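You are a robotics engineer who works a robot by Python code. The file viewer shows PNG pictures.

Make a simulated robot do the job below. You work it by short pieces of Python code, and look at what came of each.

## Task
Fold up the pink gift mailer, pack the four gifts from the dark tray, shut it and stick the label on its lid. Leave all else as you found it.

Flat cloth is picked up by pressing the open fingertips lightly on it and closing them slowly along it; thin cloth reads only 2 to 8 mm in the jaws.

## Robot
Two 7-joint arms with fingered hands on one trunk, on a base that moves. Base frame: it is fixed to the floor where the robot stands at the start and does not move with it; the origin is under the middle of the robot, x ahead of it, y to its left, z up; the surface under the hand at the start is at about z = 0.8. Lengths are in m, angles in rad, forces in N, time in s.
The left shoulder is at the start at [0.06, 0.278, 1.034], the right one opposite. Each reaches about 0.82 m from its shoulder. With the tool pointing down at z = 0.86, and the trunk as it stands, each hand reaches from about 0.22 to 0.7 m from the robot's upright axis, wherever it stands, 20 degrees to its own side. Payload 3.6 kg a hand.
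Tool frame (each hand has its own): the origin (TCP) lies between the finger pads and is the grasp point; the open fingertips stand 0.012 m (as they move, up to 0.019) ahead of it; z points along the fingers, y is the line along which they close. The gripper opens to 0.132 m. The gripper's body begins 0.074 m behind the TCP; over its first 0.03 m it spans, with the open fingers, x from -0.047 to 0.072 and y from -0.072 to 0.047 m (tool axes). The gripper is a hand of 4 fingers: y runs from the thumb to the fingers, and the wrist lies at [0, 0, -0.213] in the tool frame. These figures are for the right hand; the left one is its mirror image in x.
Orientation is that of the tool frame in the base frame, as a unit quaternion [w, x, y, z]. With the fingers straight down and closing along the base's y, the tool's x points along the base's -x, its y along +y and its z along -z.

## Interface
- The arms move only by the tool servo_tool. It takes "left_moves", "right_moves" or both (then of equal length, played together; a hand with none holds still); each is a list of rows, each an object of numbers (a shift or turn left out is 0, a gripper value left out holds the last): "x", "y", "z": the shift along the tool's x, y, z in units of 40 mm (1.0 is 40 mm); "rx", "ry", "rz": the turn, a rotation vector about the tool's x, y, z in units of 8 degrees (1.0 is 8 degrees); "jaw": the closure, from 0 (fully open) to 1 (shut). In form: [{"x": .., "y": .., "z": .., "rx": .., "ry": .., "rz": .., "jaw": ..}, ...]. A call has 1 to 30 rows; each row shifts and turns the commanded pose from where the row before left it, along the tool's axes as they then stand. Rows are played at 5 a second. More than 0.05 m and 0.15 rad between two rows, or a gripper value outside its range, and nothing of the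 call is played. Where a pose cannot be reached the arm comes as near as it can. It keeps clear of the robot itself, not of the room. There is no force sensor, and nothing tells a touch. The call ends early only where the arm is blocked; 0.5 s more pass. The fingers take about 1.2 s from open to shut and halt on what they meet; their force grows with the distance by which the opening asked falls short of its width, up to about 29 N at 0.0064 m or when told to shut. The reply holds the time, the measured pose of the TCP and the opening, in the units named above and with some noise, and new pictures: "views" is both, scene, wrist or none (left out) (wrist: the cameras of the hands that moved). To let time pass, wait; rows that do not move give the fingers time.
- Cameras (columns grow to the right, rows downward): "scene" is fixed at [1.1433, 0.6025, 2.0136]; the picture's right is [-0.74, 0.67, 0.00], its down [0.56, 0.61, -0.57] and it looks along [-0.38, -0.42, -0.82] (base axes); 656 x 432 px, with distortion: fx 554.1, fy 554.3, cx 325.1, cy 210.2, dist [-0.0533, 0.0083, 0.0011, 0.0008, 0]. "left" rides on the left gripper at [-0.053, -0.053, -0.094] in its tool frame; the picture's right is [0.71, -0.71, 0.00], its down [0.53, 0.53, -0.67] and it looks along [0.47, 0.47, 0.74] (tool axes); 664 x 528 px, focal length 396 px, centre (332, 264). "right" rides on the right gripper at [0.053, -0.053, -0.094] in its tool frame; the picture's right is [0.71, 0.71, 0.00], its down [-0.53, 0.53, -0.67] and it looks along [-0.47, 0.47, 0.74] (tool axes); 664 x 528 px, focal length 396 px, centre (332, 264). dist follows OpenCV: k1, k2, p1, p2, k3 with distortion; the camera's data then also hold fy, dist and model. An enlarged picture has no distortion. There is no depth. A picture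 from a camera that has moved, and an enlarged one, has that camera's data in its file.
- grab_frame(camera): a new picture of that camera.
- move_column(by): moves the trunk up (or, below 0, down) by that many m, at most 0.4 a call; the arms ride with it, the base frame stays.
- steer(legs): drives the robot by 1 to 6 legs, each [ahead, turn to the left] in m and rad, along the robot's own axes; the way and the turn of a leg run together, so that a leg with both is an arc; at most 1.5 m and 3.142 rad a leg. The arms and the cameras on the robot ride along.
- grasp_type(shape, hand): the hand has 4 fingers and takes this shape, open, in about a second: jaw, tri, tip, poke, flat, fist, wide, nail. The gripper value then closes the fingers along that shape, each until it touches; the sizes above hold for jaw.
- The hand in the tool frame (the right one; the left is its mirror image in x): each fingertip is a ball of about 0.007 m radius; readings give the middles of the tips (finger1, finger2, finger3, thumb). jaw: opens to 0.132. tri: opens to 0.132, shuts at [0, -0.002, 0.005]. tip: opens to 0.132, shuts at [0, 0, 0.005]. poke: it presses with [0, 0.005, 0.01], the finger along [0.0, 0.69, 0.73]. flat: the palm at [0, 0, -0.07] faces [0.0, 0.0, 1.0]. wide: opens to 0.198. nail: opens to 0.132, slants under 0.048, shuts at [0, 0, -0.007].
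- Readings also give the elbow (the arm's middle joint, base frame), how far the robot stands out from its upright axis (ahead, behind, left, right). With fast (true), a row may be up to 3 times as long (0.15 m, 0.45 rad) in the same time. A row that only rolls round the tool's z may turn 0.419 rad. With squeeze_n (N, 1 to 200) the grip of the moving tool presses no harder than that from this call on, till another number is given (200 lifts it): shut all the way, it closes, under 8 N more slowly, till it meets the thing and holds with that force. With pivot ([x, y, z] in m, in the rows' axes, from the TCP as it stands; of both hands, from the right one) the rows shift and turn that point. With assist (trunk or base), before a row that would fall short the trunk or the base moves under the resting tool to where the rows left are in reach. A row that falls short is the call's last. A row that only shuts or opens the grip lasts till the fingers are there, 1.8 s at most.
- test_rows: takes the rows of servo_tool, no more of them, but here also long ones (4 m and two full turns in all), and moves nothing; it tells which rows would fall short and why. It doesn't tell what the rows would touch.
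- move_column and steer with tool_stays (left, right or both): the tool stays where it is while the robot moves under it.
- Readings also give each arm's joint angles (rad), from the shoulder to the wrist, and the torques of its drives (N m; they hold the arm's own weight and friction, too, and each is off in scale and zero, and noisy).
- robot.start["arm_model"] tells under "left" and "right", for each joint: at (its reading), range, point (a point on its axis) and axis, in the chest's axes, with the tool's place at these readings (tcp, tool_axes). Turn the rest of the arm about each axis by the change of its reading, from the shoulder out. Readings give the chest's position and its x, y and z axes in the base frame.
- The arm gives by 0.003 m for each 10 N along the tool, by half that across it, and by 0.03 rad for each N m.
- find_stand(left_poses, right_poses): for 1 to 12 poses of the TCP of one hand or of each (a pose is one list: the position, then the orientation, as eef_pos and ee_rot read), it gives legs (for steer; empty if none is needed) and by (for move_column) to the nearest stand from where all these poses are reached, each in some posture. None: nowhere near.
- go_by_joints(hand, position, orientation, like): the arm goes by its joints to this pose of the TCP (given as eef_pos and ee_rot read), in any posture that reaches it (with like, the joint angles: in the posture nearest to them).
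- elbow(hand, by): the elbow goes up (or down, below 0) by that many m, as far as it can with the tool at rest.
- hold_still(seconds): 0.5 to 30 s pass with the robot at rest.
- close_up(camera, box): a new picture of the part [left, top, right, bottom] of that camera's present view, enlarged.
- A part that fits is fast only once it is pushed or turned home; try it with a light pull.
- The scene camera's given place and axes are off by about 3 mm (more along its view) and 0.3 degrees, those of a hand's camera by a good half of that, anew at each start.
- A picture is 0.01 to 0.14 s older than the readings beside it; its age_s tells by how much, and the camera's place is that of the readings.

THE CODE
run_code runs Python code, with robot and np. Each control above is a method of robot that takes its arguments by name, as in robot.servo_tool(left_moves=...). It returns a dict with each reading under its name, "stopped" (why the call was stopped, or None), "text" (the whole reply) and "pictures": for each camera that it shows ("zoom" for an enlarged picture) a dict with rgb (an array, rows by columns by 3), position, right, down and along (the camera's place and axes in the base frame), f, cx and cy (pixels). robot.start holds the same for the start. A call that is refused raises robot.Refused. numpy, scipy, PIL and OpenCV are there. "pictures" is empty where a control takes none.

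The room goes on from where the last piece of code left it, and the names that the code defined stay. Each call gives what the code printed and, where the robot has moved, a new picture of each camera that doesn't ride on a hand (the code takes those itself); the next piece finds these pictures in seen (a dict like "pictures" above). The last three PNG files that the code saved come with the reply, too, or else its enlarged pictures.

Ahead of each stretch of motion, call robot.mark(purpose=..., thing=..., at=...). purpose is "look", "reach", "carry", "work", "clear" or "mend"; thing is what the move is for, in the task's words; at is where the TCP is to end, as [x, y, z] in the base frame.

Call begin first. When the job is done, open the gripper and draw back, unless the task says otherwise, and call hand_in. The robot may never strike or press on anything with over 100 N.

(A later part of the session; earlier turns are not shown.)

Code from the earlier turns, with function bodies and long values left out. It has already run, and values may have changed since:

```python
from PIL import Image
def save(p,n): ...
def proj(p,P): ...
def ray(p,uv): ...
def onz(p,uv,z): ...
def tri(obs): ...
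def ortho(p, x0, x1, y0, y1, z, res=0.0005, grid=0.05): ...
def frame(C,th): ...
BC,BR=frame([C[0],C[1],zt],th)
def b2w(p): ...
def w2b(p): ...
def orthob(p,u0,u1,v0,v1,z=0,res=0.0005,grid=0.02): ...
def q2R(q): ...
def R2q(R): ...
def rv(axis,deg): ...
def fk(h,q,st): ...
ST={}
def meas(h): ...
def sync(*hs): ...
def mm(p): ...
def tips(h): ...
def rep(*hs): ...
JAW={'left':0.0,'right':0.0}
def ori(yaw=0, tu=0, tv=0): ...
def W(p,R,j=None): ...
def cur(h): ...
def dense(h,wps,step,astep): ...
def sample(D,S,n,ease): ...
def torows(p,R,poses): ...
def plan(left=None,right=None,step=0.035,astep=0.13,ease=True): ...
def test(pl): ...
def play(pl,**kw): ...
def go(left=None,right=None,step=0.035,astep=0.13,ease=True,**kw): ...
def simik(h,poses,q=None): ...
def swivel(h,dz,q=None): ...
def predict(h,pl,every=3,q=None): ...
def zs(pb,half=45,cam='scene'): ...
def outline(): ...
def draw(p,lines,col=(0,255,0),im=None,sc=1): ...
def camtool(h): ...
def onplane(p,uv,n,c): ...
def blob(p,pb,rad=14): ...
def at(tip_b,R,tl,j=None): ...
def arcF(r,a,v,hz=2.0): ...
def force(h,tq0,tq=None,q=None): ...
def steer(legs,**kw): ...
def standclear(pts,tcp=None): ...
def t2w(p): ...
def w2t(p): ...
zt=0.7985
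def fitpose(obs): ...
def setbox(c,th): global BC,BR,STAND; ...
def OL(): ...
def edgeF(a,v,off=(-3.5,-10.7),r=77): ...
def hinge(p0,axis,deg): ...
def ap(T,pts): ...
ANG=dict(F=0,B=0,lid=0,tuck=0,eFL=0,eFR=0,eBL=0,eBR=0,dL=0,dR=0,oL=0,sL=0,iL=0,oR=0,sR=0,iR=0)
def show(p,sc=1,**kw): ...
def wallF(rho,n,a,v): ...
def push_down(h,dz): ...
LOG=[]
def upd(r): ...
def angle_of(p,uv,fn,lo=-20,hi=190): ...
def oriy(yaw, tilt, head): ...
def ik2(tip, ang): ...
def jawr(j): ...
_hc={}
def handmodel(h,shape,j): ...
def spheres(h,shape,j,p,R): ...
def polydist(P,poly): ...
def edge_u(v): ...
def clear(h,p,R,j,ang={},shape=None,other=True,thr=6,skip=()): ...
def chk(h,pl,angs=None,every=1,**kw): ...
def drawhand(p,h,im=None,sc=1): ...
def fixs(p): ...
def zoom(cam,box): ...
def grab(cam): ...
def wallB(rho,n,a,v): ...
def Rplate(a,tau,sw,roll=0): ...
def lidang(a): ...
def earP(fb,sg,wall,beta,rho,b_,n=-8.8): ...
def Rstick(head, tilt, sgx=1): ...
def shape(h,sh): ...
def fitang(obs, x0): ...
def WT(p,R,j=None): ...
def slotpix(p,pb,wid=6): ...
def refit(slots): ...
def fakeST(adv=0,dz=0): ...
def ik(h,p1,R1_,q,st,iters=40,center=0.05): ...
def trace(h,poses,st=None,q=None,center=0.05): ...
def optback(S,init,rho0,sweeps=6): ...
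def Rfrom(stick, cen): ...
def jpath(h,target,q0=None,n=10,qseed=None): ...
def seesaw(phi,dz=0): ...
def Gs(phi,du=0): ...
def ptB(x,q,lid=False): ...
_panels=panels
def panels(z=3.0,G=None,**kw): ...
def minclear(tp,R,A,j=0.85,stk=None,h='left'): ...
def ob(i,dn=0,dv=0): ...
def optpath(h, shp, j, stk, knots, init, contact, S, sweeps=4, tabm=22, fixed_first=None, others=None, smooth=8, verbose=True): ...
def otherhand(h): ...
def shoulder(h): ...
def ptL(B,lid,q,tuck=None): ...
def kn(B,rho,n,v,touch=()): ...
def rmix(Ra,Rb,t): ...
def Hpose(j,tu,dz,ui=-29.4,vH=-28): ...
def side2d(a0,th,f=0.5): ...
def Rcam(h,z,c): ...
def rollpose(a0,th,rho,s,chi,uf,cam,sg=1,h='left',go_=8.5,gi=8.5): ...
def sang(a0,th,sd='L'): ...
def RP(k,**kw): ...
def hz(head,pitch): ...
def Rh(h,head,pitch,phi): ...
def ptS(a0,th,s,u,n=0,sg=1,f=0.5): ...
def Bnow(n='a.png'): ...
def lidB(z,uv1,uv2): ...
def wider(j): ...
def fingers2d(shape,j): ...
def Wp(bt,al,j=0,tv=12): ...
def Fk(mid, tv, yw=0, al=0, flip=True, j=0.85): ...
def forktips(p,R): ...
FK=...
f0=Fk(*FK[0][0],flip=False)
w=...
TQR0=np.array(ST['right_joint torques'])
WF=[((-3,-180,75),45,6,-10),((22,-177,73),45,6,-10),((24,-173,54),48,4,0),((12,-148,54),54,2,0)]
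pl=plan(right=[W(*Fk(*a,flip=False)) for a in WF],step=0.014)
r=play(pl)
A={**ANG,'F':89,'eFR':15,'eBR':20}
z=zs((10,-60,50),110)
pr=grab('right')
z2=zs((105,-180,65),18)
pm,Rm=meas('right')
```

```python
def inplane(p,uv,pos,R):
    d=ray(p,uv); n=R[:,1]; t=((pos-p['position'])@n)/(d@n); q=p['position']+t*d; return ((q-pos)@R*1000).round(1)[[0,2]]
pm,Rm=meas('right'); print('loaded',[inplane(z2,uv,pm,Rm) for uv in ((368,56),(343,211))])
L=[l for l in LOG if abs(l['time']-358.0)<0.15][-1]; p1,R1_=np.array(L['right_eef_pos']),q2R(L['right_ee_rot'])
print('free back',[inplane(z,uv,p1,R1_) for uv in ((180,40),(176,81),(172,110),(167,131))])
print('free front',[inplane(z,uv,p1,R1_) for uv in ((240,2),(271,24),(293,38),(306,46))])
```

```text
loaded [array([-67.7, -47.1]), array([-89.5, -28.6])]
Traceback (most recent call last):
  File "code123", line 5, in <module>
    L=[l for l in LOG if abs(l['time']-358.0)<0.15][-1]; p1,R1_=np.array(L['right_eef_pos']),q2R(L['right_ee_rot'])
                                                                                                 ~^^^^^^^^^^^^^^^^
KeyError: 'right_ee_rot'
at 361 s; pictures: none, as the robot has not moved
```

```python
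p1,R1_=np.array(L['right_eef_pos']),BR@f0[1]
print('free back',[inplane(z,uv,p1,R1_) for uv in ((180,40),(176,81),(172,110),(167,131))])
print('free front',[inplane(z,uv,p1,R1_) for uv in ((240,2),(271,24),(293,38),(306,46))])
z3=zs((-60,-180,75),25); save(z3,'a.png')
z4=zs((85,-205,90),25); save(z4,'b.png')
```

```text
free back [array([-43.9, -73.7]), array([-64.8, -43.7]), array([-80.8, -23.1]), array([-94.4,  -9.2])]
free front [array([ 36.2, -76.4]), array([ 61.7, -44.3]), array([ 81. , -22.1]), array([92.8, -9. ])]
at 361 s; pictures: a.png, b.png
```

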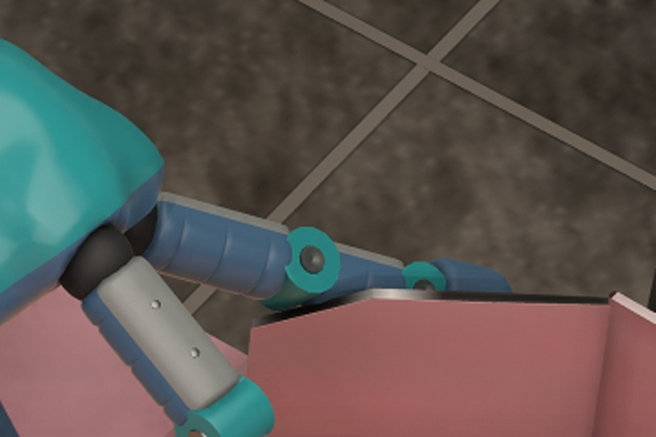

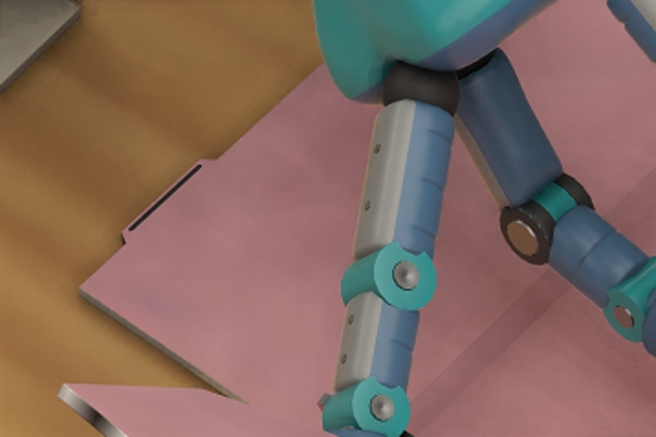

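```python
_f2d2=fingers2d
def fingers2d(shape,j):
    F=_f2d2(shape,j)
    if shape in('tip','nail'):
        side=np.array([(30,-90),(63.5,-44),(81,-22.5),(95,-8.)]); F=[side,F[1],side,F[3]]
    return F
_hc.clear()
w=[W(*Fk((22,-166,60),54,3,0,flip=False)),W(*Fk((12,-165,62),52,1,0,flip=False)),W(*Fk((2,-163,64),50,0,0,flip=False))]
pl=plan(right=w,step=0.007)
robot.mark(purpose='mend',thing='right back ear of the pink mailer',at=list(map(float,pl['right'][-1][0])))
r=play(pl); rep('right'); print(force('right',TQR0),ST['right_fingertips'])
A={**ANG,'F':89,'eFR':25,'eBR':25}
z=zs((10,-130,60),60); save(z,'a.png')
Image.fromarray(show(z,sc=1.5,**A)).save('b.png')
pr=grab('right'); Image.fromarray(show(pr,**A)).save('c.png')
```

```text
t 363.6 stopped None
right [   2.4 -157.8   56.4] z [ 0.    0.77 -0.64] y [-0.    0.64  0.77] gap 0.0209  err [ 0.4 -1.  -2.5] rot 0.3 elbow [ -34. -511.  409.]
   q [1.422, 1.002, -2.124, 2.039, 0.777, 0.117, 0.326] tq [8.42, 2.75, 4.78, 2.37, -0.12, 0.68, 0.06]
   tips [[-91.4, -162.5, 60.3], [1.8, -144.7, 65.8], [90.0, -160.0, 58.8], [2.4, -164.7, 40.1]]
[-0.5  2.6 -1.7] [[0.0938, 0.0003, -0.0065], [0.0006, 0.0156, 0.004], [-0.0876, 0.0002, -0.0028], [0.0001, -0.0169, 0.0053]]
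at 364 s; pictures: scene, a.png, b.png, c.png
```

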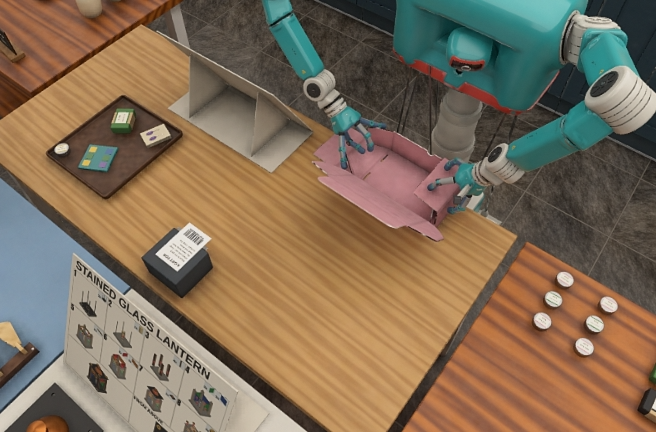

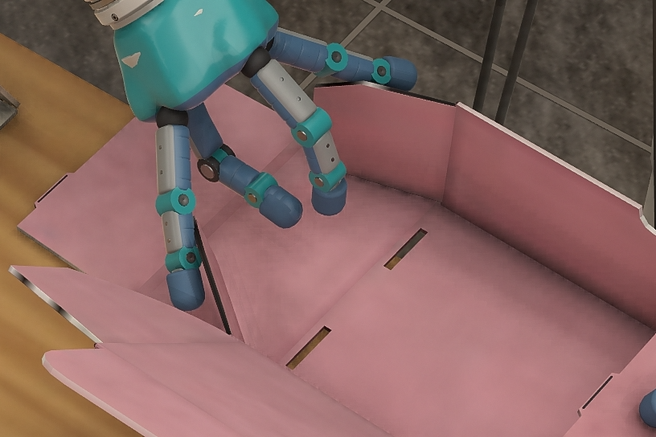

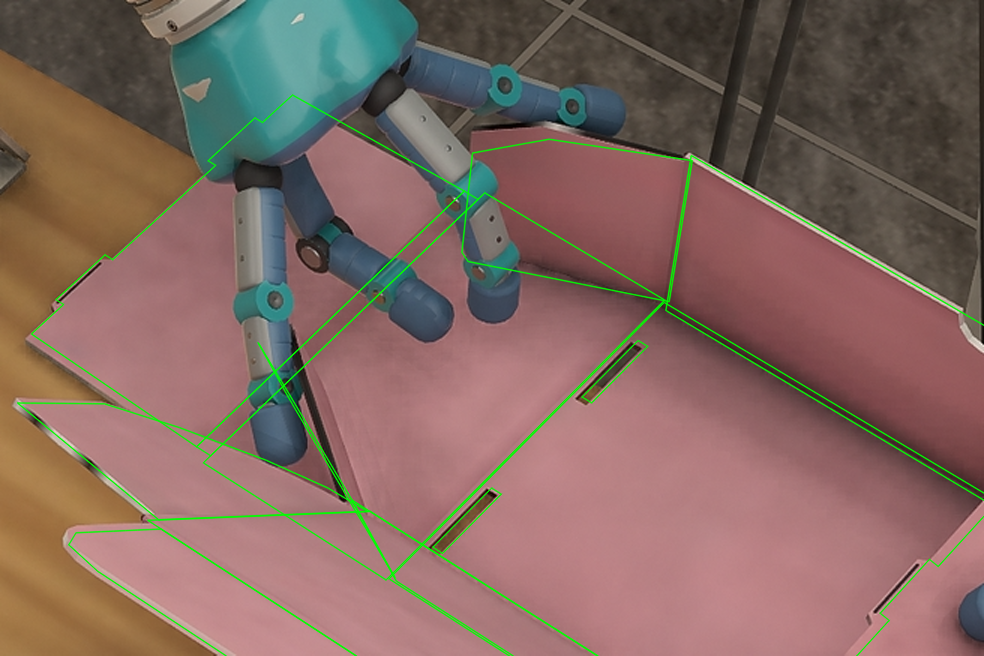

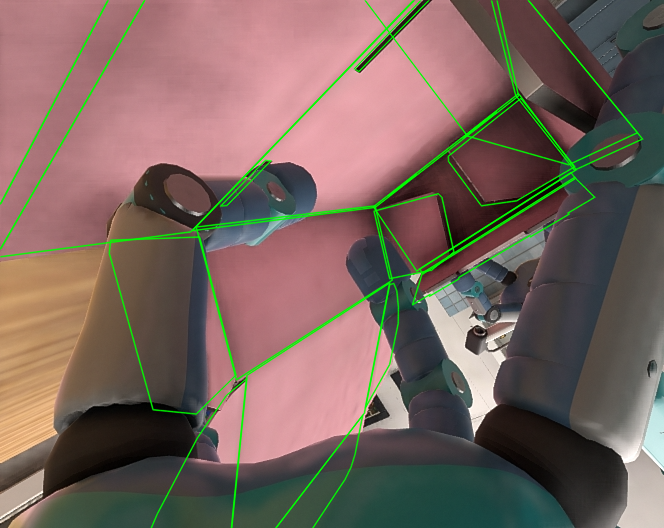

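```python
pl0,Rl0=cur('left'); print(pl0,JAW)
robot.mark(purpose='work',thing='front and back walls of the pink mailer',at=list(map(float,W(*Fk((0,-117,55),50,0,0,flip=False))[0])))
r=go(left=[W(pl0+[0,1.5,12],Rl0)],right=[W(*Fk((1,-150,60),50,0,0,flip=False))],step=0.004)
r=go(right=[W(*Fk((0,-132,57),50,0,0,flip=False)),W(*Fk((0,-117,55),50,0,0,flip=False))],step=0.005)
rep(); print(force('right',TQR0),ST['right_fingertips'])
A={**ANG,'F':89,'B':88,'eFR':35,'eBR':35}
z=zs((10,-20,60),110); save(z,'a.png')
Image.fromarray(show(z,sc=1.5,**A)).save('b.png')
pr=grab('right'); Image.fromarray(show(pr,**A)).save('c.png')
```

```text
[ -5.8 101.   79.3] {'left': 0.2877446947539578, 'right': 0.85}
t 368.5 stopped None
left [ -4.2 105.8  89.4] z [ 0.   -0.48 -0.88] y [-0.71  0.61 -0.34] gap 0.0896  err [ 1.6  3.3 -1.9] rot 0.7 elbow [-39. 341. 532.]
   q [1.939, 0.812, -2.484, 2.155, 0.079, 0.017, -1.031] tq [10.62, 1.5, 5.07, -0.05, 0.1, 0.04, -0.13]
   tips [[31.4, 135.5, 67.2], [-40.4, 135.4, 67.8], [-39.3, 71.0, 101.7], [31.1, 74.1, 101.0]]
right [   0.3 -114.2   47.1] z [ 0.    0.76 -0.64] y [0.01 0.64 0.76] gap 0.0209  err [ 0.3 -3.3 -2.8] rot 0.4 elbow [ -28. -493.  376.]
   q [1.314, 0.913, -1.963, 2.021, 0.792, -0.028, 0.328] tq [9.04, 1.99, 8.34, 3.21, -0.25, 1.44, -0.13]
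   tips [[-94.7, -119.5, 53.0], [-0.2, -101.1, 56.5], [98.7, -123.5, 54.6], [0.1, -121.0, 30.8]]
[1.  7.8 0.7] [[0.095, 0.0005, -0.0083], [0.0006, 0.0156, 0.004], [-0.0984, 0.0004, -0.0115], [0.0001, -0.0169, 0.0053]]
at 369 s; pictures: scene, a.png, b.png, c.png
```

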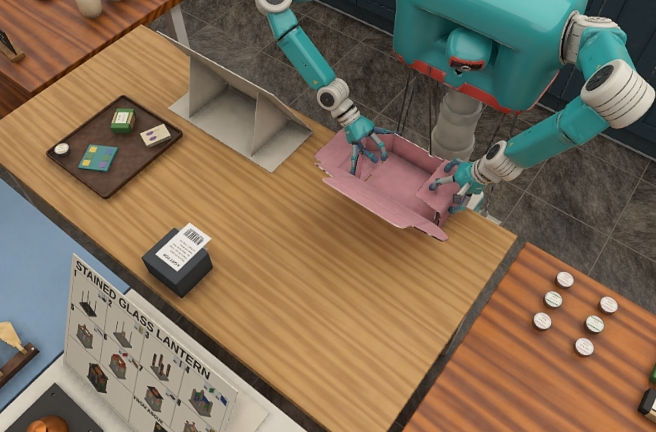

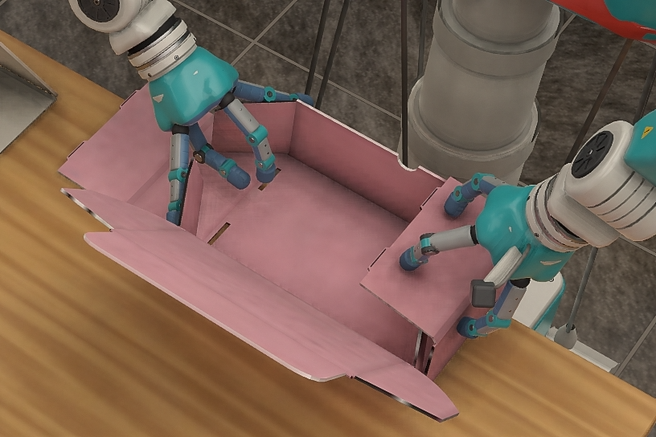

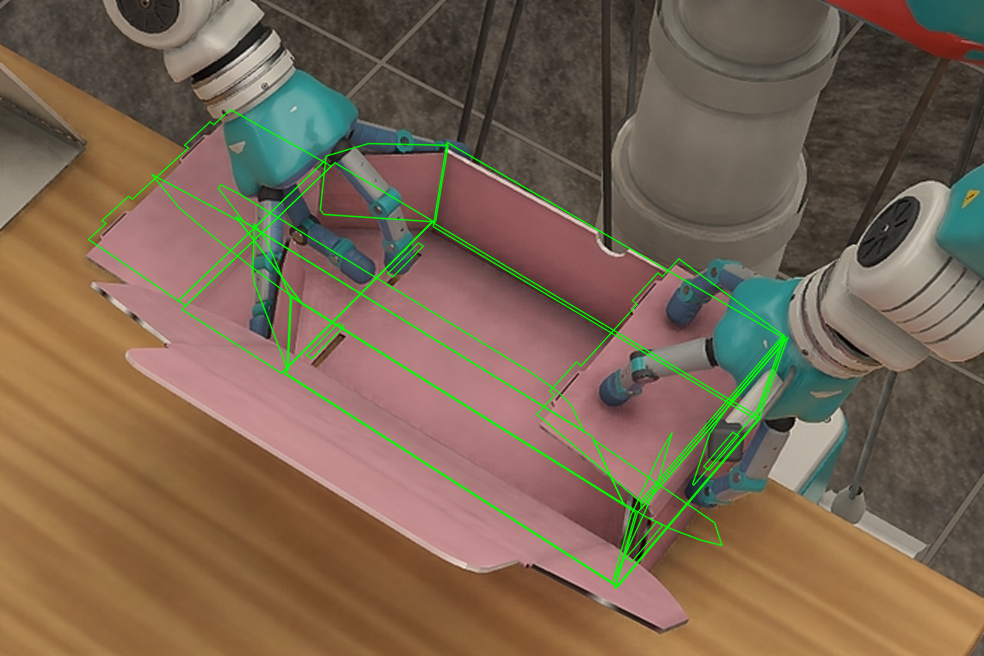

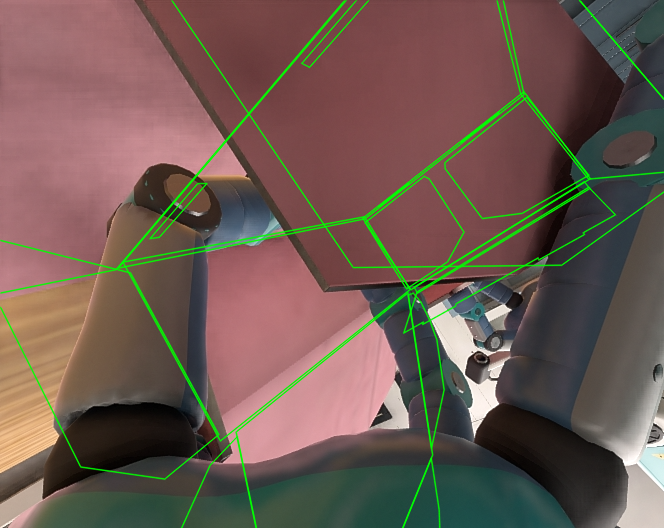

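```python
P=_panels(3.0); print(P['slot1R'].round(1).tolist(),P['iR'].round(1).tolist())
za=zs((50,-200,0),50); Image.fromarray(show(za,sc=1.5,**{**ANG,'F':89,'B':72})).save('a.png')
zb=zs((70,130,30),35); Image.fromarray(show(zb,sc=1.5,**{**ANG,'F':89,'B':72})).save('b.png')
```

```text
[[26.0, -115.7, 3.0], [59.0, -115.7, 3.0], [59.0, -119.8, 3.0], [26.0, -119.8, 3.0], [26.0, -115.7, 3.0]] [[-76.0, -208.7, 3.0], [-73.5, -285.0, 3.0], [-56.0, -285.0, 3.0], [-56.0, -288.5, 3.0], [-29.0, -288.5, 3.0], [-29.0, -285.0, 3.0], [29.0, -285.0, 3.0], [29.0, -288.5, 3.0], [56.0, -288.5, 3.0], [56.0, -285.0, 3.0], [73.5, -285.0, 3.0], [76.0, -208.7, 3.0], [-76.0, -208.7, 3.0]]
at 369 s; pictures: a.png, b.png
```

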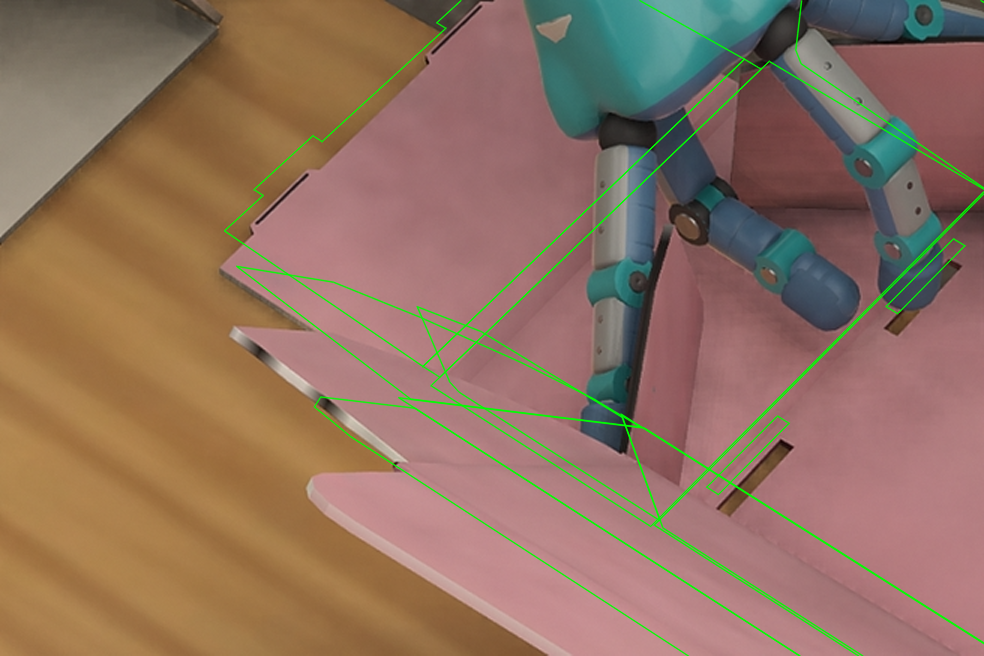

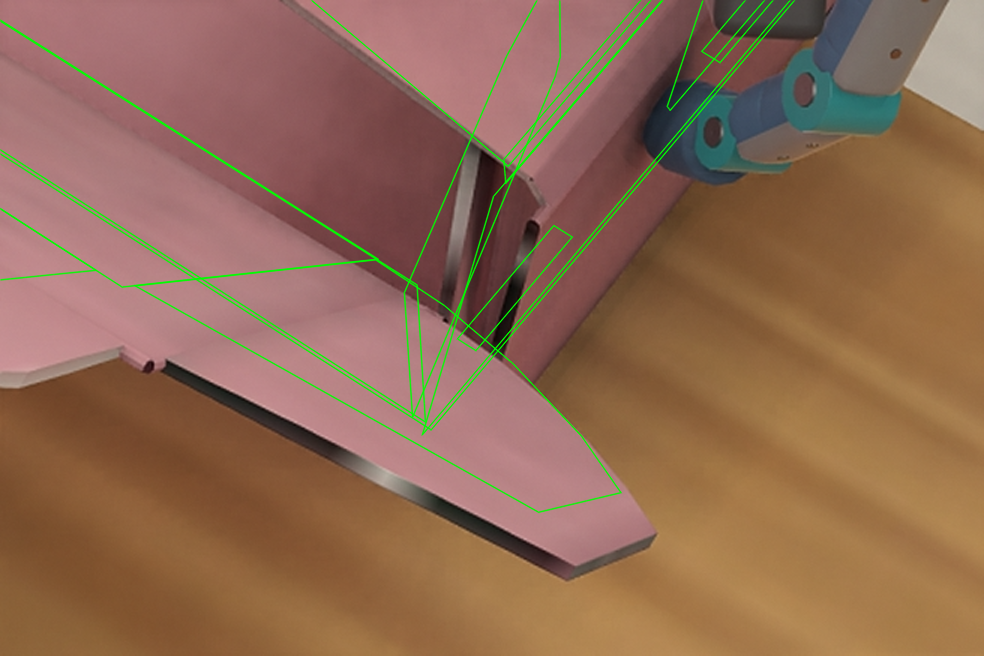

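```python
s=lambda x,y:((x+0.5)/1.5-0.5,(y+0.5)/1.5-0.5)
c,th=fitpose([(za,s(222,268),(73.5,-285,3)),(za,s(794,447),(26,-115.7,3)),(za,s(783,439),(26,-119.8,3)),(za,s(727,517),(59,-115.7,3)),(za,s(717,509),(59,-119.8,3)),(za,s(895,336),(-26,-115.7,3)),(za,s(961,266),(-59,-115.7,3)),(za,s(308,170),(29,-288.5,3))])
print('in old frame',mm([*c,zt]))
for uv in ((660,230),(600,300),(540,372)): print(mm(onz(zb,s(*uv),zt+0.001)))
```

```text
pose [0.3632 0.0959] 9.89 table [-178.9   -9.3   -1. ] res [[0.0, -0.6], [-0.2, 0.0], [0.2, 0.1], [0.8, 0.8], [1.4, 0.7], [-1.4, 0.1], [-1.2, -0.2], [0.3, -0.9]]
in old frame [2.  5.6 0. ]
[ 12.7 131.4   1. ]
[ 33.3 131.2   1. ]
[ 54.  131.3   1. ]
at 369 s; pictures: none, as the robot has not moved
```

```python
setbox(c,th); rep()
pl0,Rl0=cur('left'); pr0,Rr0=cur('right'); print(pl0,pr0)
r=go(left=[W(pl0+[0,-2,6],rv([1,0,0],-7)@Rl0)],step=0.004)
r=go(right=[W(*Fk((-1,-120,55),50,0,0,flip=False))],step=0.003)
rep(); print(force('right',TQR0),ST['right_fingertips'])
A={**ANG,'F':89,'B':80,'eFR':45,'eBR':50}
z=zs((10,-20,60),110); save(z,'a.png')
Image.fromarray(show(z,sc=1.5,**A)).save('b.png')
zb=zs((70,130,60),30); save(zb,'c.png')
```

```text
t 368.5 stopped None
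left [ -3.  100.4  89.4] z [-0.01 -0.48 -0.88] y [-0.69  0.64 -0.34] gap 0.0896  err [ 1.7  3.2 -1.9] rot 0.7 elbow [-30. 336. 532.]
   q [1.939, 0.812, -2.484, 2.155, 0.079, 0.017, -1.031] tq [10.62, 1.5, 5.07, -0.05, 0.1, 0.04, -0.13]
   tips [[33.5, 128.9, 67.2], [-38.3, 131.1, 67.8], [-39.2, 66.7, 101.7], [31.2, 67.5, 101.0]]
right [  -5.6 -119.7   47.1] z [ 0.03  0.76 -0.64] y [0.03 0.64 0.76] gap 0.0209  err [ 0.2 -3.3 -2.8] rot 0.4 elbow [ -46. -498.  376.]
   q [1.314, 0.913, -1.963, 2.021, 0.792, -0.028, 0.328] tq [9.04, 1.99, 8.34, 3.21, -0.25, 1.44, -0.13]
   tips [[-100.7, -122.0, 53.0], [-5.6, -106.6, 56.5], [92.4, -132.1, 54.6], [-6.0, -126.5, 30.8]]
[-4.7 97.1 91.3] [  -5.8 -116.3   49.9]
t 370.4 stopped None
left [-0.9 99.3 93.6] z [-0.   -0.57 -0.82] y [-0.7   0.58 -0.41] gap 0.0883  err [ 3.8  4.2 -3.7] rot 1.6 elbow [-42. 375. 512.]
   q [1.838, 0.937, -2.402, 2.154, 0.028, 0.052, -1.082] tq [11.53, 1.62, 7.24, 1.24, -0.02, 0.28, -0.36]
   tips [[37.1, 128.1, 67.8], [-35.7, 125.1, 69.1], [-35.7, 68.8, 109.2], [32.2, 69.0, 108.6]]
right [  -0.6 -119.2   46.5] z [ 0.02  0.76 -0.64] y [0.01 0.64 0.76] gap 0.0209  err [ 0.4 -5.4 -3.4] rot 1.2 elbow [ -39. -485.  386.]
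   q [1.374, 0.885, -2.026, 1.988, 0.806, 0.028, 0.339] tq [9.79, -0.58, 8.05, 3.1, -0.25, 2.01, -0.14]
   tips [[-95.4, -123.2, 51.5], [-0.9, -106.1, 55.8], [98.3, -131.3, 54.5], [-0.8, -126.1, 30.2]]
[ 1.3 13.4 -2. ] [[0.0947, 0.0, -0.0077], [0.0006, 0.0156, 0.004], [-0.0991, -0.0004, -0.0128], [0.0001, -0.0169, 0.0053]]
at 370 s; pictures: scene, a.png, b.png, c.png
```

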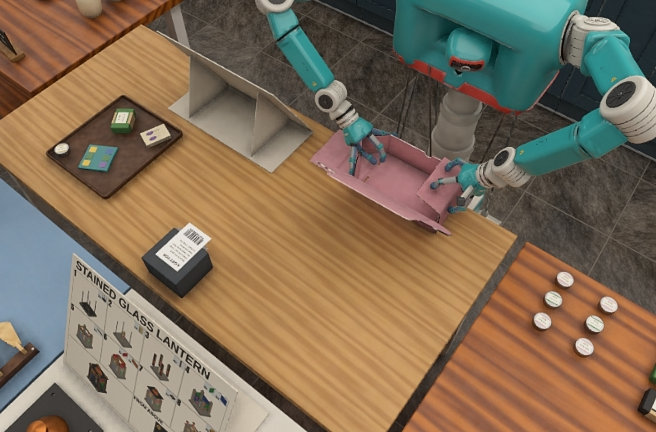

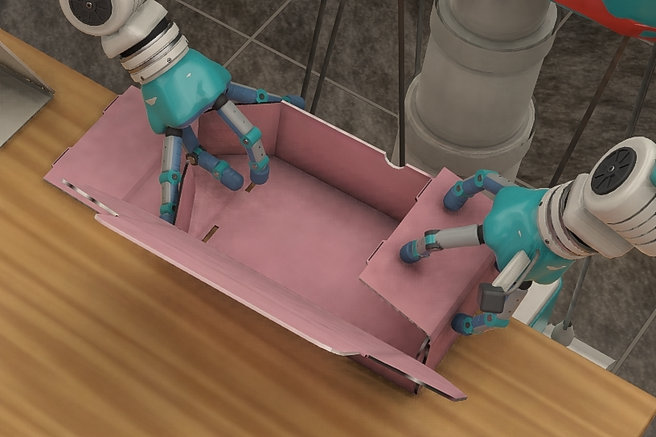

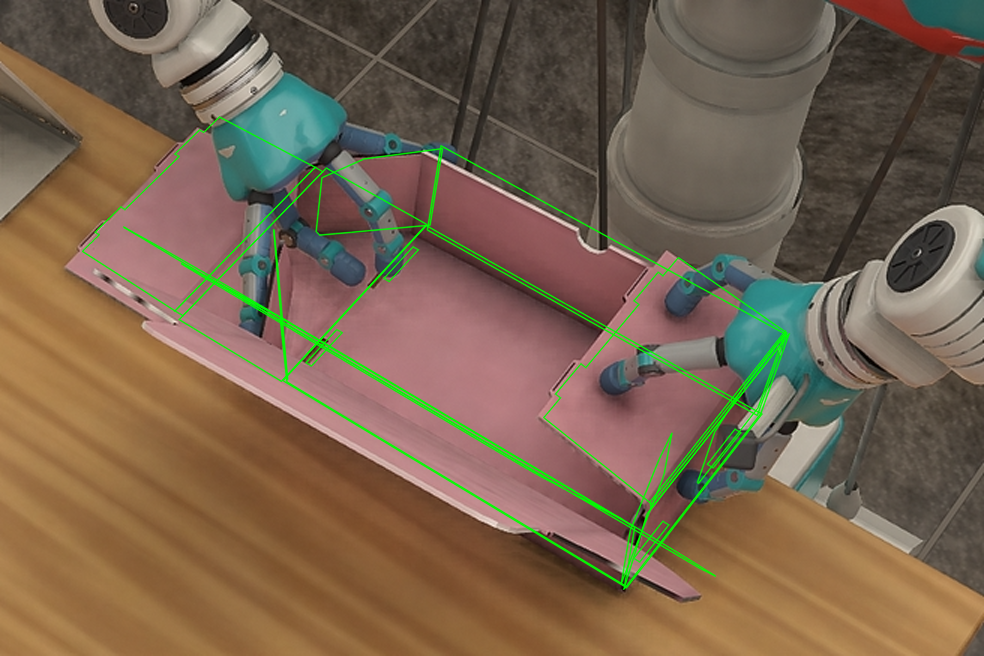

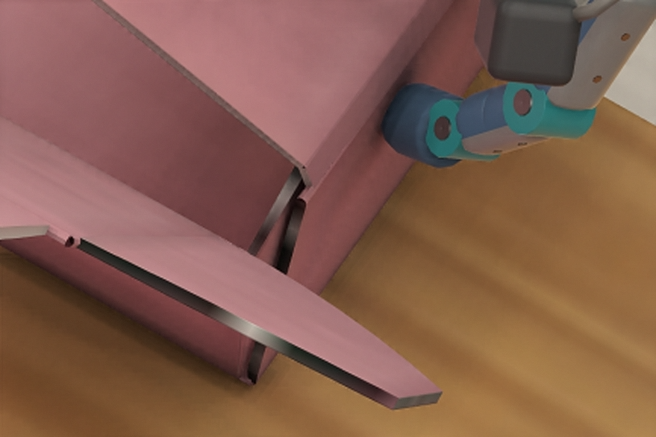

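```python
pr0,Rr0=cur('right')
r=go(right=[W(pr0+[-11,0,0],Rr0)],step=0.003)
rep(); print(force('right',TQR0),ST['right_fingertips'])
A={**ANG,'F':89,'B':85,'eFR':45,'eBR':50}
z=zs((10,-20,60),110); save(z,'a.png')
Image.fromarray(show(z,sc=1.5,**A)).save('b.png')
zb=zs((85,-125,60),25); save(zb,'c.png')
```

```text
t 372.1 stopped None
left [-2.5 99.4 94.7] z [-0.01 -0.57 -0.82] y [-0.7   0.59 -0.41] gap 0.0883  err [ 2.2  4.3 -2.6] rot 1.4 elbow [-42. 376. 512.]
   q [1.84, 0.935, -2.403, 2.154, 0.028, 0.052, -1.082] tq [11.61, 1.1, 7.68, 0.09, -0.02, 0.2, -0.34]
   tips [[35.6, 128.0, 68.9], [-37.2, 125.4, 70.3], [-37.5, 69.1, 110.3], [30.4, 68.9, 109.6]]
right [  -8.  -118.5   47.9] z [ 0.02  0.76 -0.64] y [0.01 0.64 0.77] gap 0.0209  err [ 4.  -4.6 -2. ] rot 1.3 elbow [ -44. -495.  376.]
   q [1.325, 0.909, -1.976, 2.025, 0.787, -0.019, 0.319] tq [8.45, -0.62, 6.17, 4.35, -0.28, 1.82, -0.16]
   tips [[-104.5, -123.6, 53.6], [-8.4, -105.4, 57.3], [88.3, -127.3, 54.6], [-8.1, -125.4, 31.6]]
[-2.4 10.6 -2.2] [[0.0963, 0.0003, -0.0095], [0.0006, 0.0156, 0.004], [-0.0965, 0.0003, -0.009], [0.0001, -0.0169, 0.0053]]
at 373 s; pictures: scene, a.png, b.png, c.png
```

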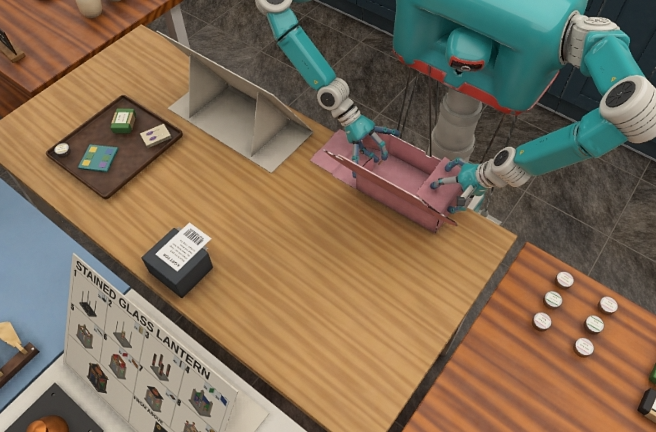

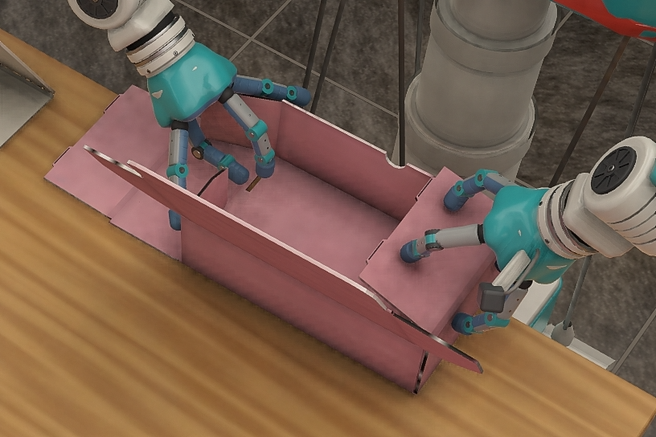

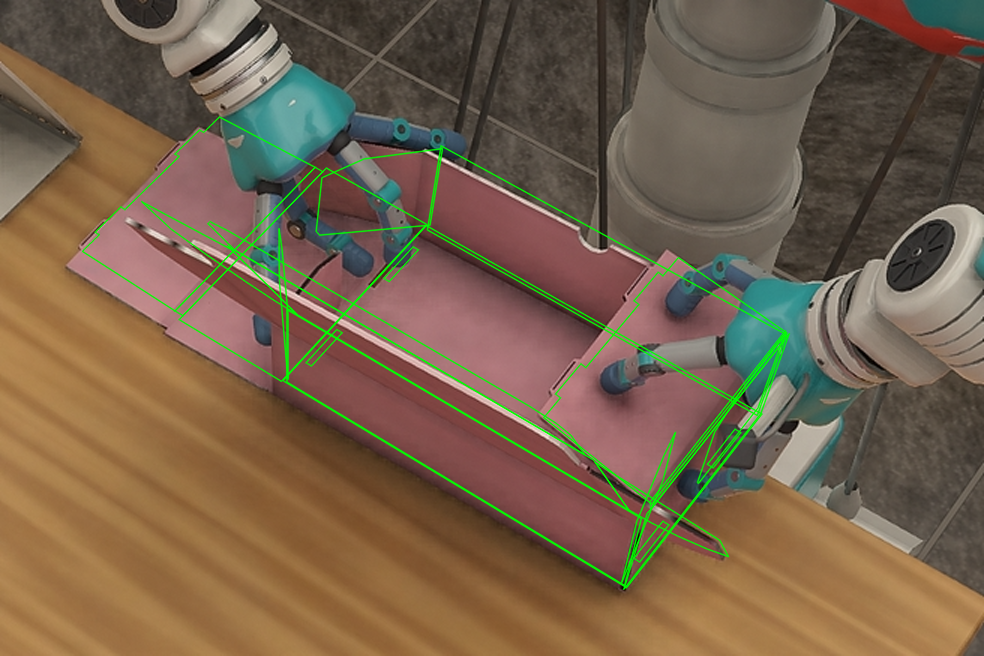

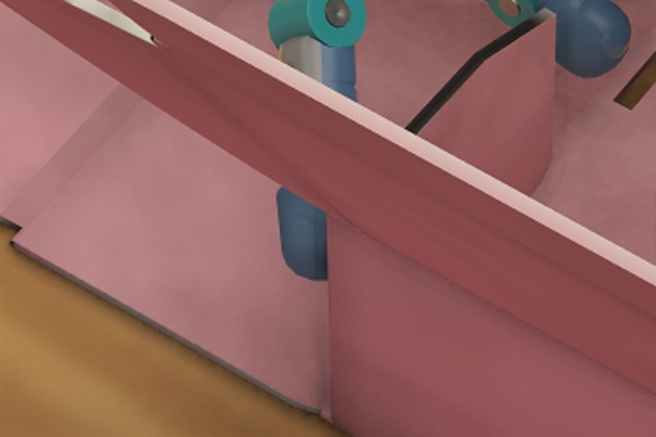

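```python
za=zs((50,-200,0),50); Image.fromarray(show(za,sc=1.5,**{**ANG,'F':89,'B':85})).save('a.png')
zb=zs((70,130,30),30); Image.fromarray(show(zb,sc=1.5,**{**ANG,'F':89,'B':85})).save('b.png')
```

```text
at 373 s; pictures: a.png, b.png
```

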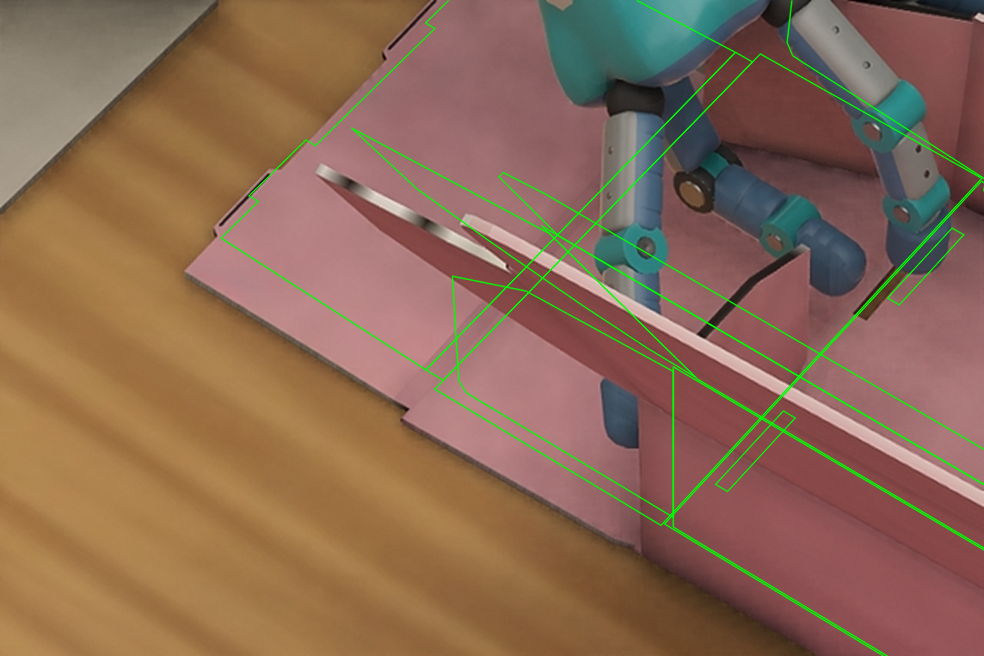

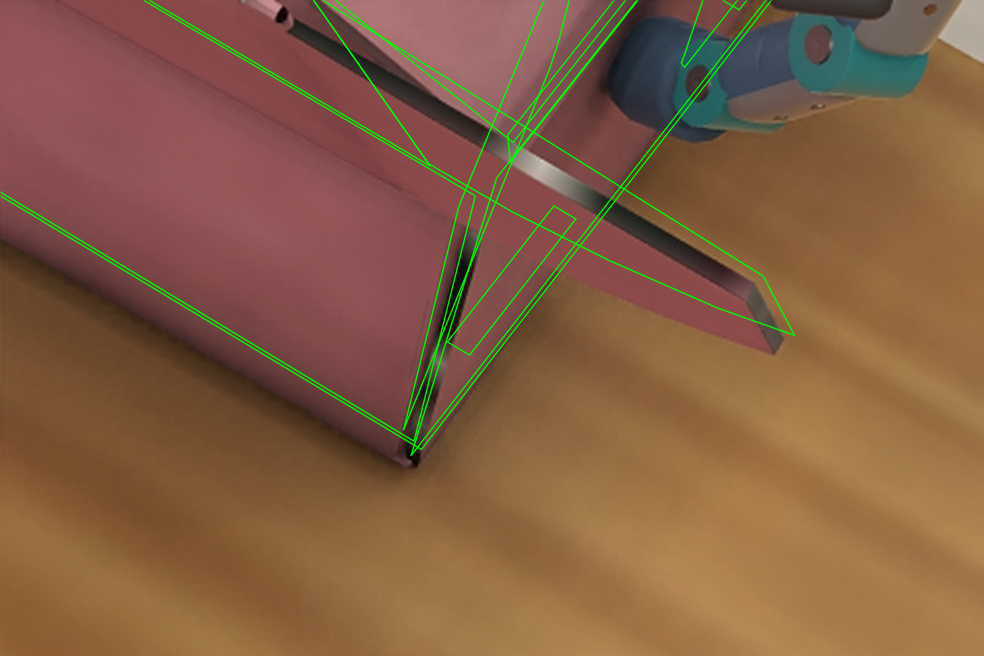

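```python
c,th=fitpose([(za,s(187,271),(73.5,-285,3)),(za,s(404,416),(80,-202.5,3)),(za,s(864,320),(-26,-115.7,3)),(za,s(853,314),(-26,-119.8,3)),(za,s(637,546),(80,-123.5,3)),(zb,s(419,464),(80,125,1.5))])
print('in old frame',mm([*c,zt])); setbox(c,th); rep()
ANG.update(F=89,B=86,eBR=90,eFR=35,eBL=92)
print(cur('left')[0],cur('left')[1].round(2))
for k in ((90,69,66,54,90,-36),(90,80,62,54,90,-36),(90,100,56,54,90,-36),(90,120,52,54,90,-34),(90,138,46,54,90,-30)):
    p,R,j=RP(k); print(k,p.round(1),R[:,2].round(2),round(j,2),clear('left',p,R,j,{**ANG,**sang(k[0],k[1])},thr=5,skip=('f0T','f1T','f2T','f3T','f0d','f1d','f2d','f3d')))
```

```text
pose [0.3695 0.0933] 12.01 table [-173.1  -12.9   -1. ] res [[0.7, -0.7], [0.1, 0.3], [-0.8, -0.0], [-0.7, -0.4], [0.3, 0.4], [0.4, 0.4]]
in old frame [ 5.7 -3.6  0. ]
t 372.1 stopped None
left [ -4.4 103.2  94.7] z [-0.03 -0.57 -0.82] y [-0.68  0.61 -0.41] gap 0.0883  err [ 2.4  4.2 -2.6] rot 1.4 elbow [-34. 382. 512.]
   q [1.84, 0.935, -2.403, 2.154, 0.028, 0.052, -1.082] tq [11.61, 1.1, 7.68, 0.09, -0.02, 0.2, -0.34]
   tips [[34.7, 130.4, 68.9], [-38.1, 130.5, 70.3], [-40.5, 74.2, 110.3], [27.4, 71.6, 109.6]]
right [ -18.  -114.3   47.9] z [ 0.05  0.76 -0.64] y [0.03 0.64 0.77] gap 0.0209  err [ 3.8 -4.8 -2. ] rot 1.3 elbow [ -68. -489.  376.]
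   q [1.325, 0.909, -1.976, 2.025, 0.787, -0.019, 0.319] tq [8.45, -0.62, 6.17, 4.35, -0.28, 1.82, -0.16]
   tips [[-114.5, -115.8, 53.6], [-17.9, -101.2, 57.3], [77.9, -126.6, 54.6], [-18.4, -121.1, 31.6]]
[-6.8 99.  97.3] [[-0.75 -0.66 -0.04]
 [-0.52  0.62 -0.58]
 [ 0.41 -0.42 -0.81]]
(90, 69, 66, 54, 90, -36) [  1.4 105.3  94.2] [ 0.   -0.61 -0.79] 0.31 {}
(90, 80, 62, 54, 90, -36) [  1.7 102.5  87.5] [ 0.   -0.52 -0.85] 0.3 {}
(90, 100, 56, 54, 90, -36) [ 0.4 99.8 75.2] [ 0.   -0.36 -0.93] 0.33 {}
(90, 120, 52, 54, 90, -34) [ -1.1 100.4  63.7] [ 0.   -0.16 -0.99] 0.4 {'oL:f1m': 5.0, 'oL:f0m': 5.0}
(90, 138, 46, 54, 90, -30) [ -1.6 103.7  52.9] [ 0.   -0.01 -1.  ] 0.5 {'oL:f1m': 3.6, 'oL:f0m': 3.6}
at 373 s; pictures: none, as the robot has not moved
```

```python
K4=[(90,80,63,52,90,-40),(90,98,56,52,90,-39),(90,116,46,52,90,-36),(90,130,39,52,90,-33)]
pl=plan(left=[W(*RP(k,go_=2.5)) for k in K4],step=0.006,astep=0.05); test(pl); predict('left',pl,2)
for k in K4:
    p,R,j=RP(k,go_=2.5); print(k,p.round(1),R[:,2].round(2),round(j,2),clear('left',p+[0,6,0],R,j,{**ANG,**sang(k[0],k[1])},thr=5,skip=('f0T','f1T','f2T','f3T','f0d','f1d','f2d','f3d')))
```

```text
left 11 rows: every row is in reach
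0 [ -7. 100.  95.] elbow [-33. 381. 508.] q [ 1.82  0.93 -2.39  2.16  0.03  0.04 -1.09] err 0 stand 576
2 [ -6. 100.  85.] elbow [-26. 366. 511.] q [ 1.84  0.88 -2.42  2.17  0.06 -0.03 -1.05] err 0 stand 568
4 [-6. 99. 79.] elbow [-17. 329. 525.] q [ 1.91  0.77 -2.47  2.16  0.12 -0.06 -1.  ] err 0 stand 550
6 [-6. 98. 69.] elbow [-12. 295. 532.] q [ 1.96  0.66 -2.52  2.14  0.16 -0.08 -0.97] err 0 stand 535
8 [ -5. 100.  59.] elbow [ -8. 264. 534.] q [ 1.98  0.56 -2.55  2.12  0.21 -0.09 -0.93] err 0 stand 521
10 [ -5. 101.  53.] elbow [ -8. 248. 533.] q [ 1.99  0.51 -2.57  2.1   0.23 -0.09 -0.92] err 1 stand 514
10 [ -5. 101.  53.] elbow [ -8. 248. 533.] q [ 1.99  0.51 -2.57  2.1   0.23 -0.09 -0.92] err 1 stand 514
(90, 80, 63, 52, 90, -40) [ -6.  100.7  87.7] [ 0.   -0.56 -0.83] 0.38 {}
(90, 98, 56, 52, 90, -39) [-5.9 98.2 76.1] [ 0.   -0.43 -0.9 ] 0.4 {}
(90, 116, 46, 52, 90, -36) [-5.  98.6 62.8] [ 0.   -0.34 -0.94] 0.44 {}
(90, 130, 39, 52, 90, -33) [ -5.2 100.7  53.2] [ 0.   -0.28 -0.96] 0.51 {}
at 373 s; pictures: scene
```

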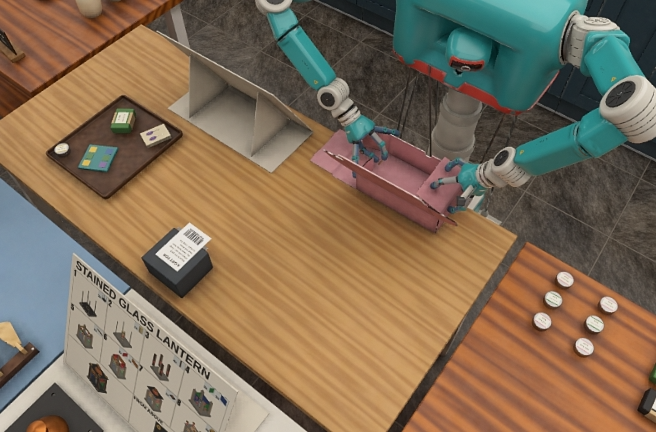

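```python
robot.mark(purpose='work',thing='left inner wall of the pink mailer',at=list(map(float,pl['left'][-1][0])))
r=play(pl); rep(); print(force('right',TQR0))
A={**ANG,**sang(90,130)}
z=zs((10,20,60),100); save(z,'a.png')
Image.fromarray(show(z,sc=1.5,**A)).save('b.png')
pL=grab('left'); Image.fromarray(show(pL,**A)).save('c.png')
```

```text
t 375.3 stopped None
left [ -1.8 103.4  51.6] z [ 0.01 -0.27 -0.96] y [-0.71  0.68 -0.2 ] gap 0.0664  err [ 3.4  2.7 -1.6] rot 0.6 elbow [ -9. 249. 534.]
   q [2.005, 0.511, -2.576, 2.107, 0.225, -0.094, -0.909] tq [10.87, 3.7, 2.92, -0.13, -0.03, -0.06, -0.08]
   tips [[27.5, 129.7, 38.6], [-30.7, 129.5, 37.9], [-30.5, 74.4, 53.7], [26.5, 74.4, 53.7]]
right [ -20.3 -113.4   47. ] z [ 0.04  0.76 -0.64] y [0.03 0.64 0.77] gap 0.0209  err [ 1.5 -3.9 -2.9] rot 0.8 elbow [ -65. -488.  376.]
   q [1.332, 0.902, -1.984, 2.021, 0.787, -0.012, 0.321] tq [9.1, 0.41, 5.94, 3.16, -0.18, 1.56, -0.09]
   tips [[-117.0, -116.1, 52.8], [-20.3, -100.3, 56.4], [74.5, -123.9, 53.0], [-20.7, -120.2, 30.7]]
[-0.3  8.9 -2. ]
at 375 s; pictures: scene, a.png, b.png, c.png
```

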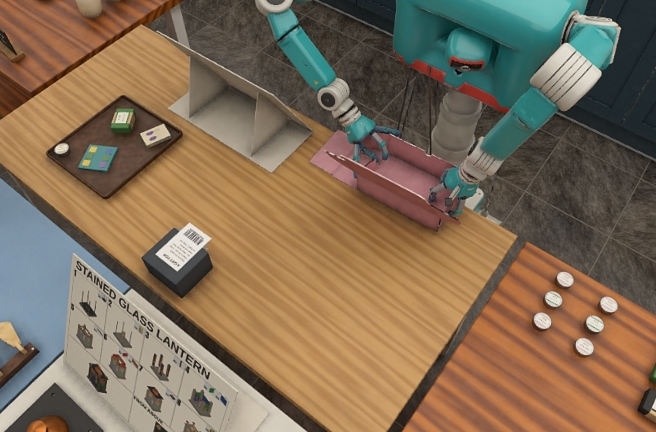

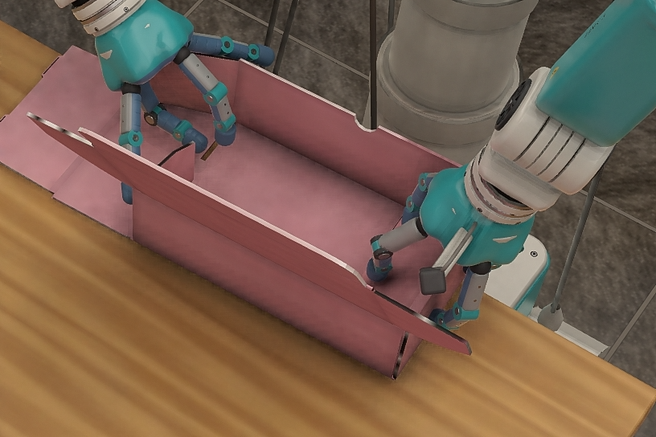

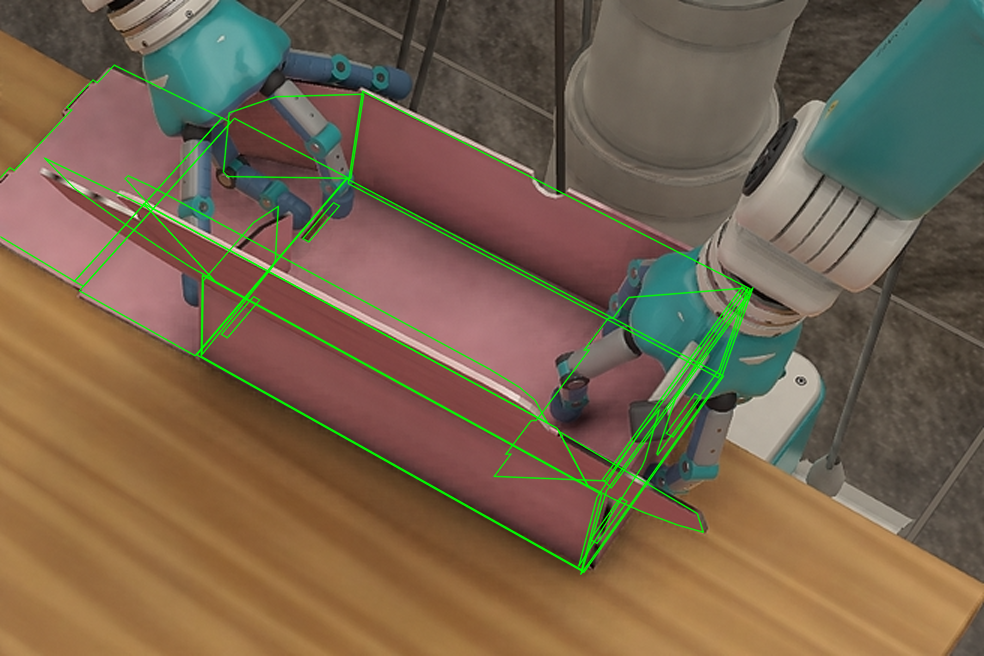

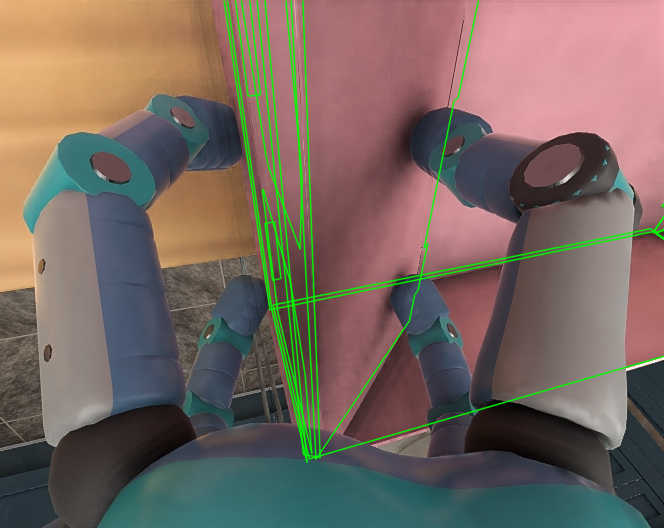

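```python
K5=[((90,145,34,53,90,-28),3.5),((90,160,27,54,90,-22),5),((90,171,25,54,90,-17),6.5),((90,180,24,54,90,-13),7)]
W5=[RP(k,go_=g,gi=7.5) for k,g in K5]
for (k,g),(p,R,j) in zip(K5,W5): print(k,p.round(1),R[:,2].round(2),round(j,2),clear('left',p+[0,8-g,0],R,j,{**ANG,**sang(k[0],k[1])},thr=5,skip=('f0T','f1T','f2T','f3T','f0d','f1d','f2d','f3d')))
pl=plan(left=[W(*w) for w in W5],step=0.005,astep=0.05); test(pl); predict('left',pl,2)
print(swivel('left',-0.12).round(2))
```

```text
(90, 145, 34, 53, 90, -28) [ -4.7 104.9  44.3] [ 0.   -0.17 -0.99] 0.61 {}
(90, 160, 27, 54, 90, -22) [ -3.5 110.9  35.9] [ 0.   -0.13 -0.99] 0.71 {'iL:f2m': 4.8, 'iL:f3m': 4.8}
(90, 171, 25, 54, 90, -17) [ -2.7 116.1  32.6] [ 0.   -0.08 -1.  ] 0.8 {'iL:f2m': 5.0, 'iL:f3m': 5.0}
(90, 180, 24, 54, 90, -13) [ -2.6 120.4  31. ] [ 0.   -0.05 -1.  ] 0.88 {'iL:f2m': 4.5, 'iL:f3m': 4.5}
left 9 rows: every row is in reach
0 [ -5. 102.  52.] elbow [ -8. 239. 535.] q [ 2.01  0.48 -2.57  2.1   0.24 -0.09 -0.91] err 7 stand 507
2 [ -5. 104.  45.] elbow [-13. 200. 539.] q [ 2.05  0.37 -2.57  2.08  0.33 -0.07 -0.91] err 27 stand 482
4 [ -4. 109.  38.] elbow [-13. 188. 535.] q [ 2.05  0.33 -2.57  2.06  0.4  -0.07 -0.95] err 36 stand 474
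6 [ -3. 116.  33.] elbow [-18. 166. 535.] q [ 2.07  0.26 -2.57  2.05  0.49 -0.05 -0.99] err 53 stand 460
8 [ -3. 120.  31.] elbow [-22. 154. 536.] q [ 2.09  0.22 -2.57  2.04  0.56 -0.04 -1.03] err 62 stand 454
8 [ -3. 120.  31.] elbow [-22. 154. 536.] q [ 2.09  0.22 -2.57  2.04  0.56 -0.04 -1.03] err 62 stand 454
[ 1.44  0.94 -1.85  2.13  1.26 -0.75 -2.33]
at 375 s; pictures: scene
```

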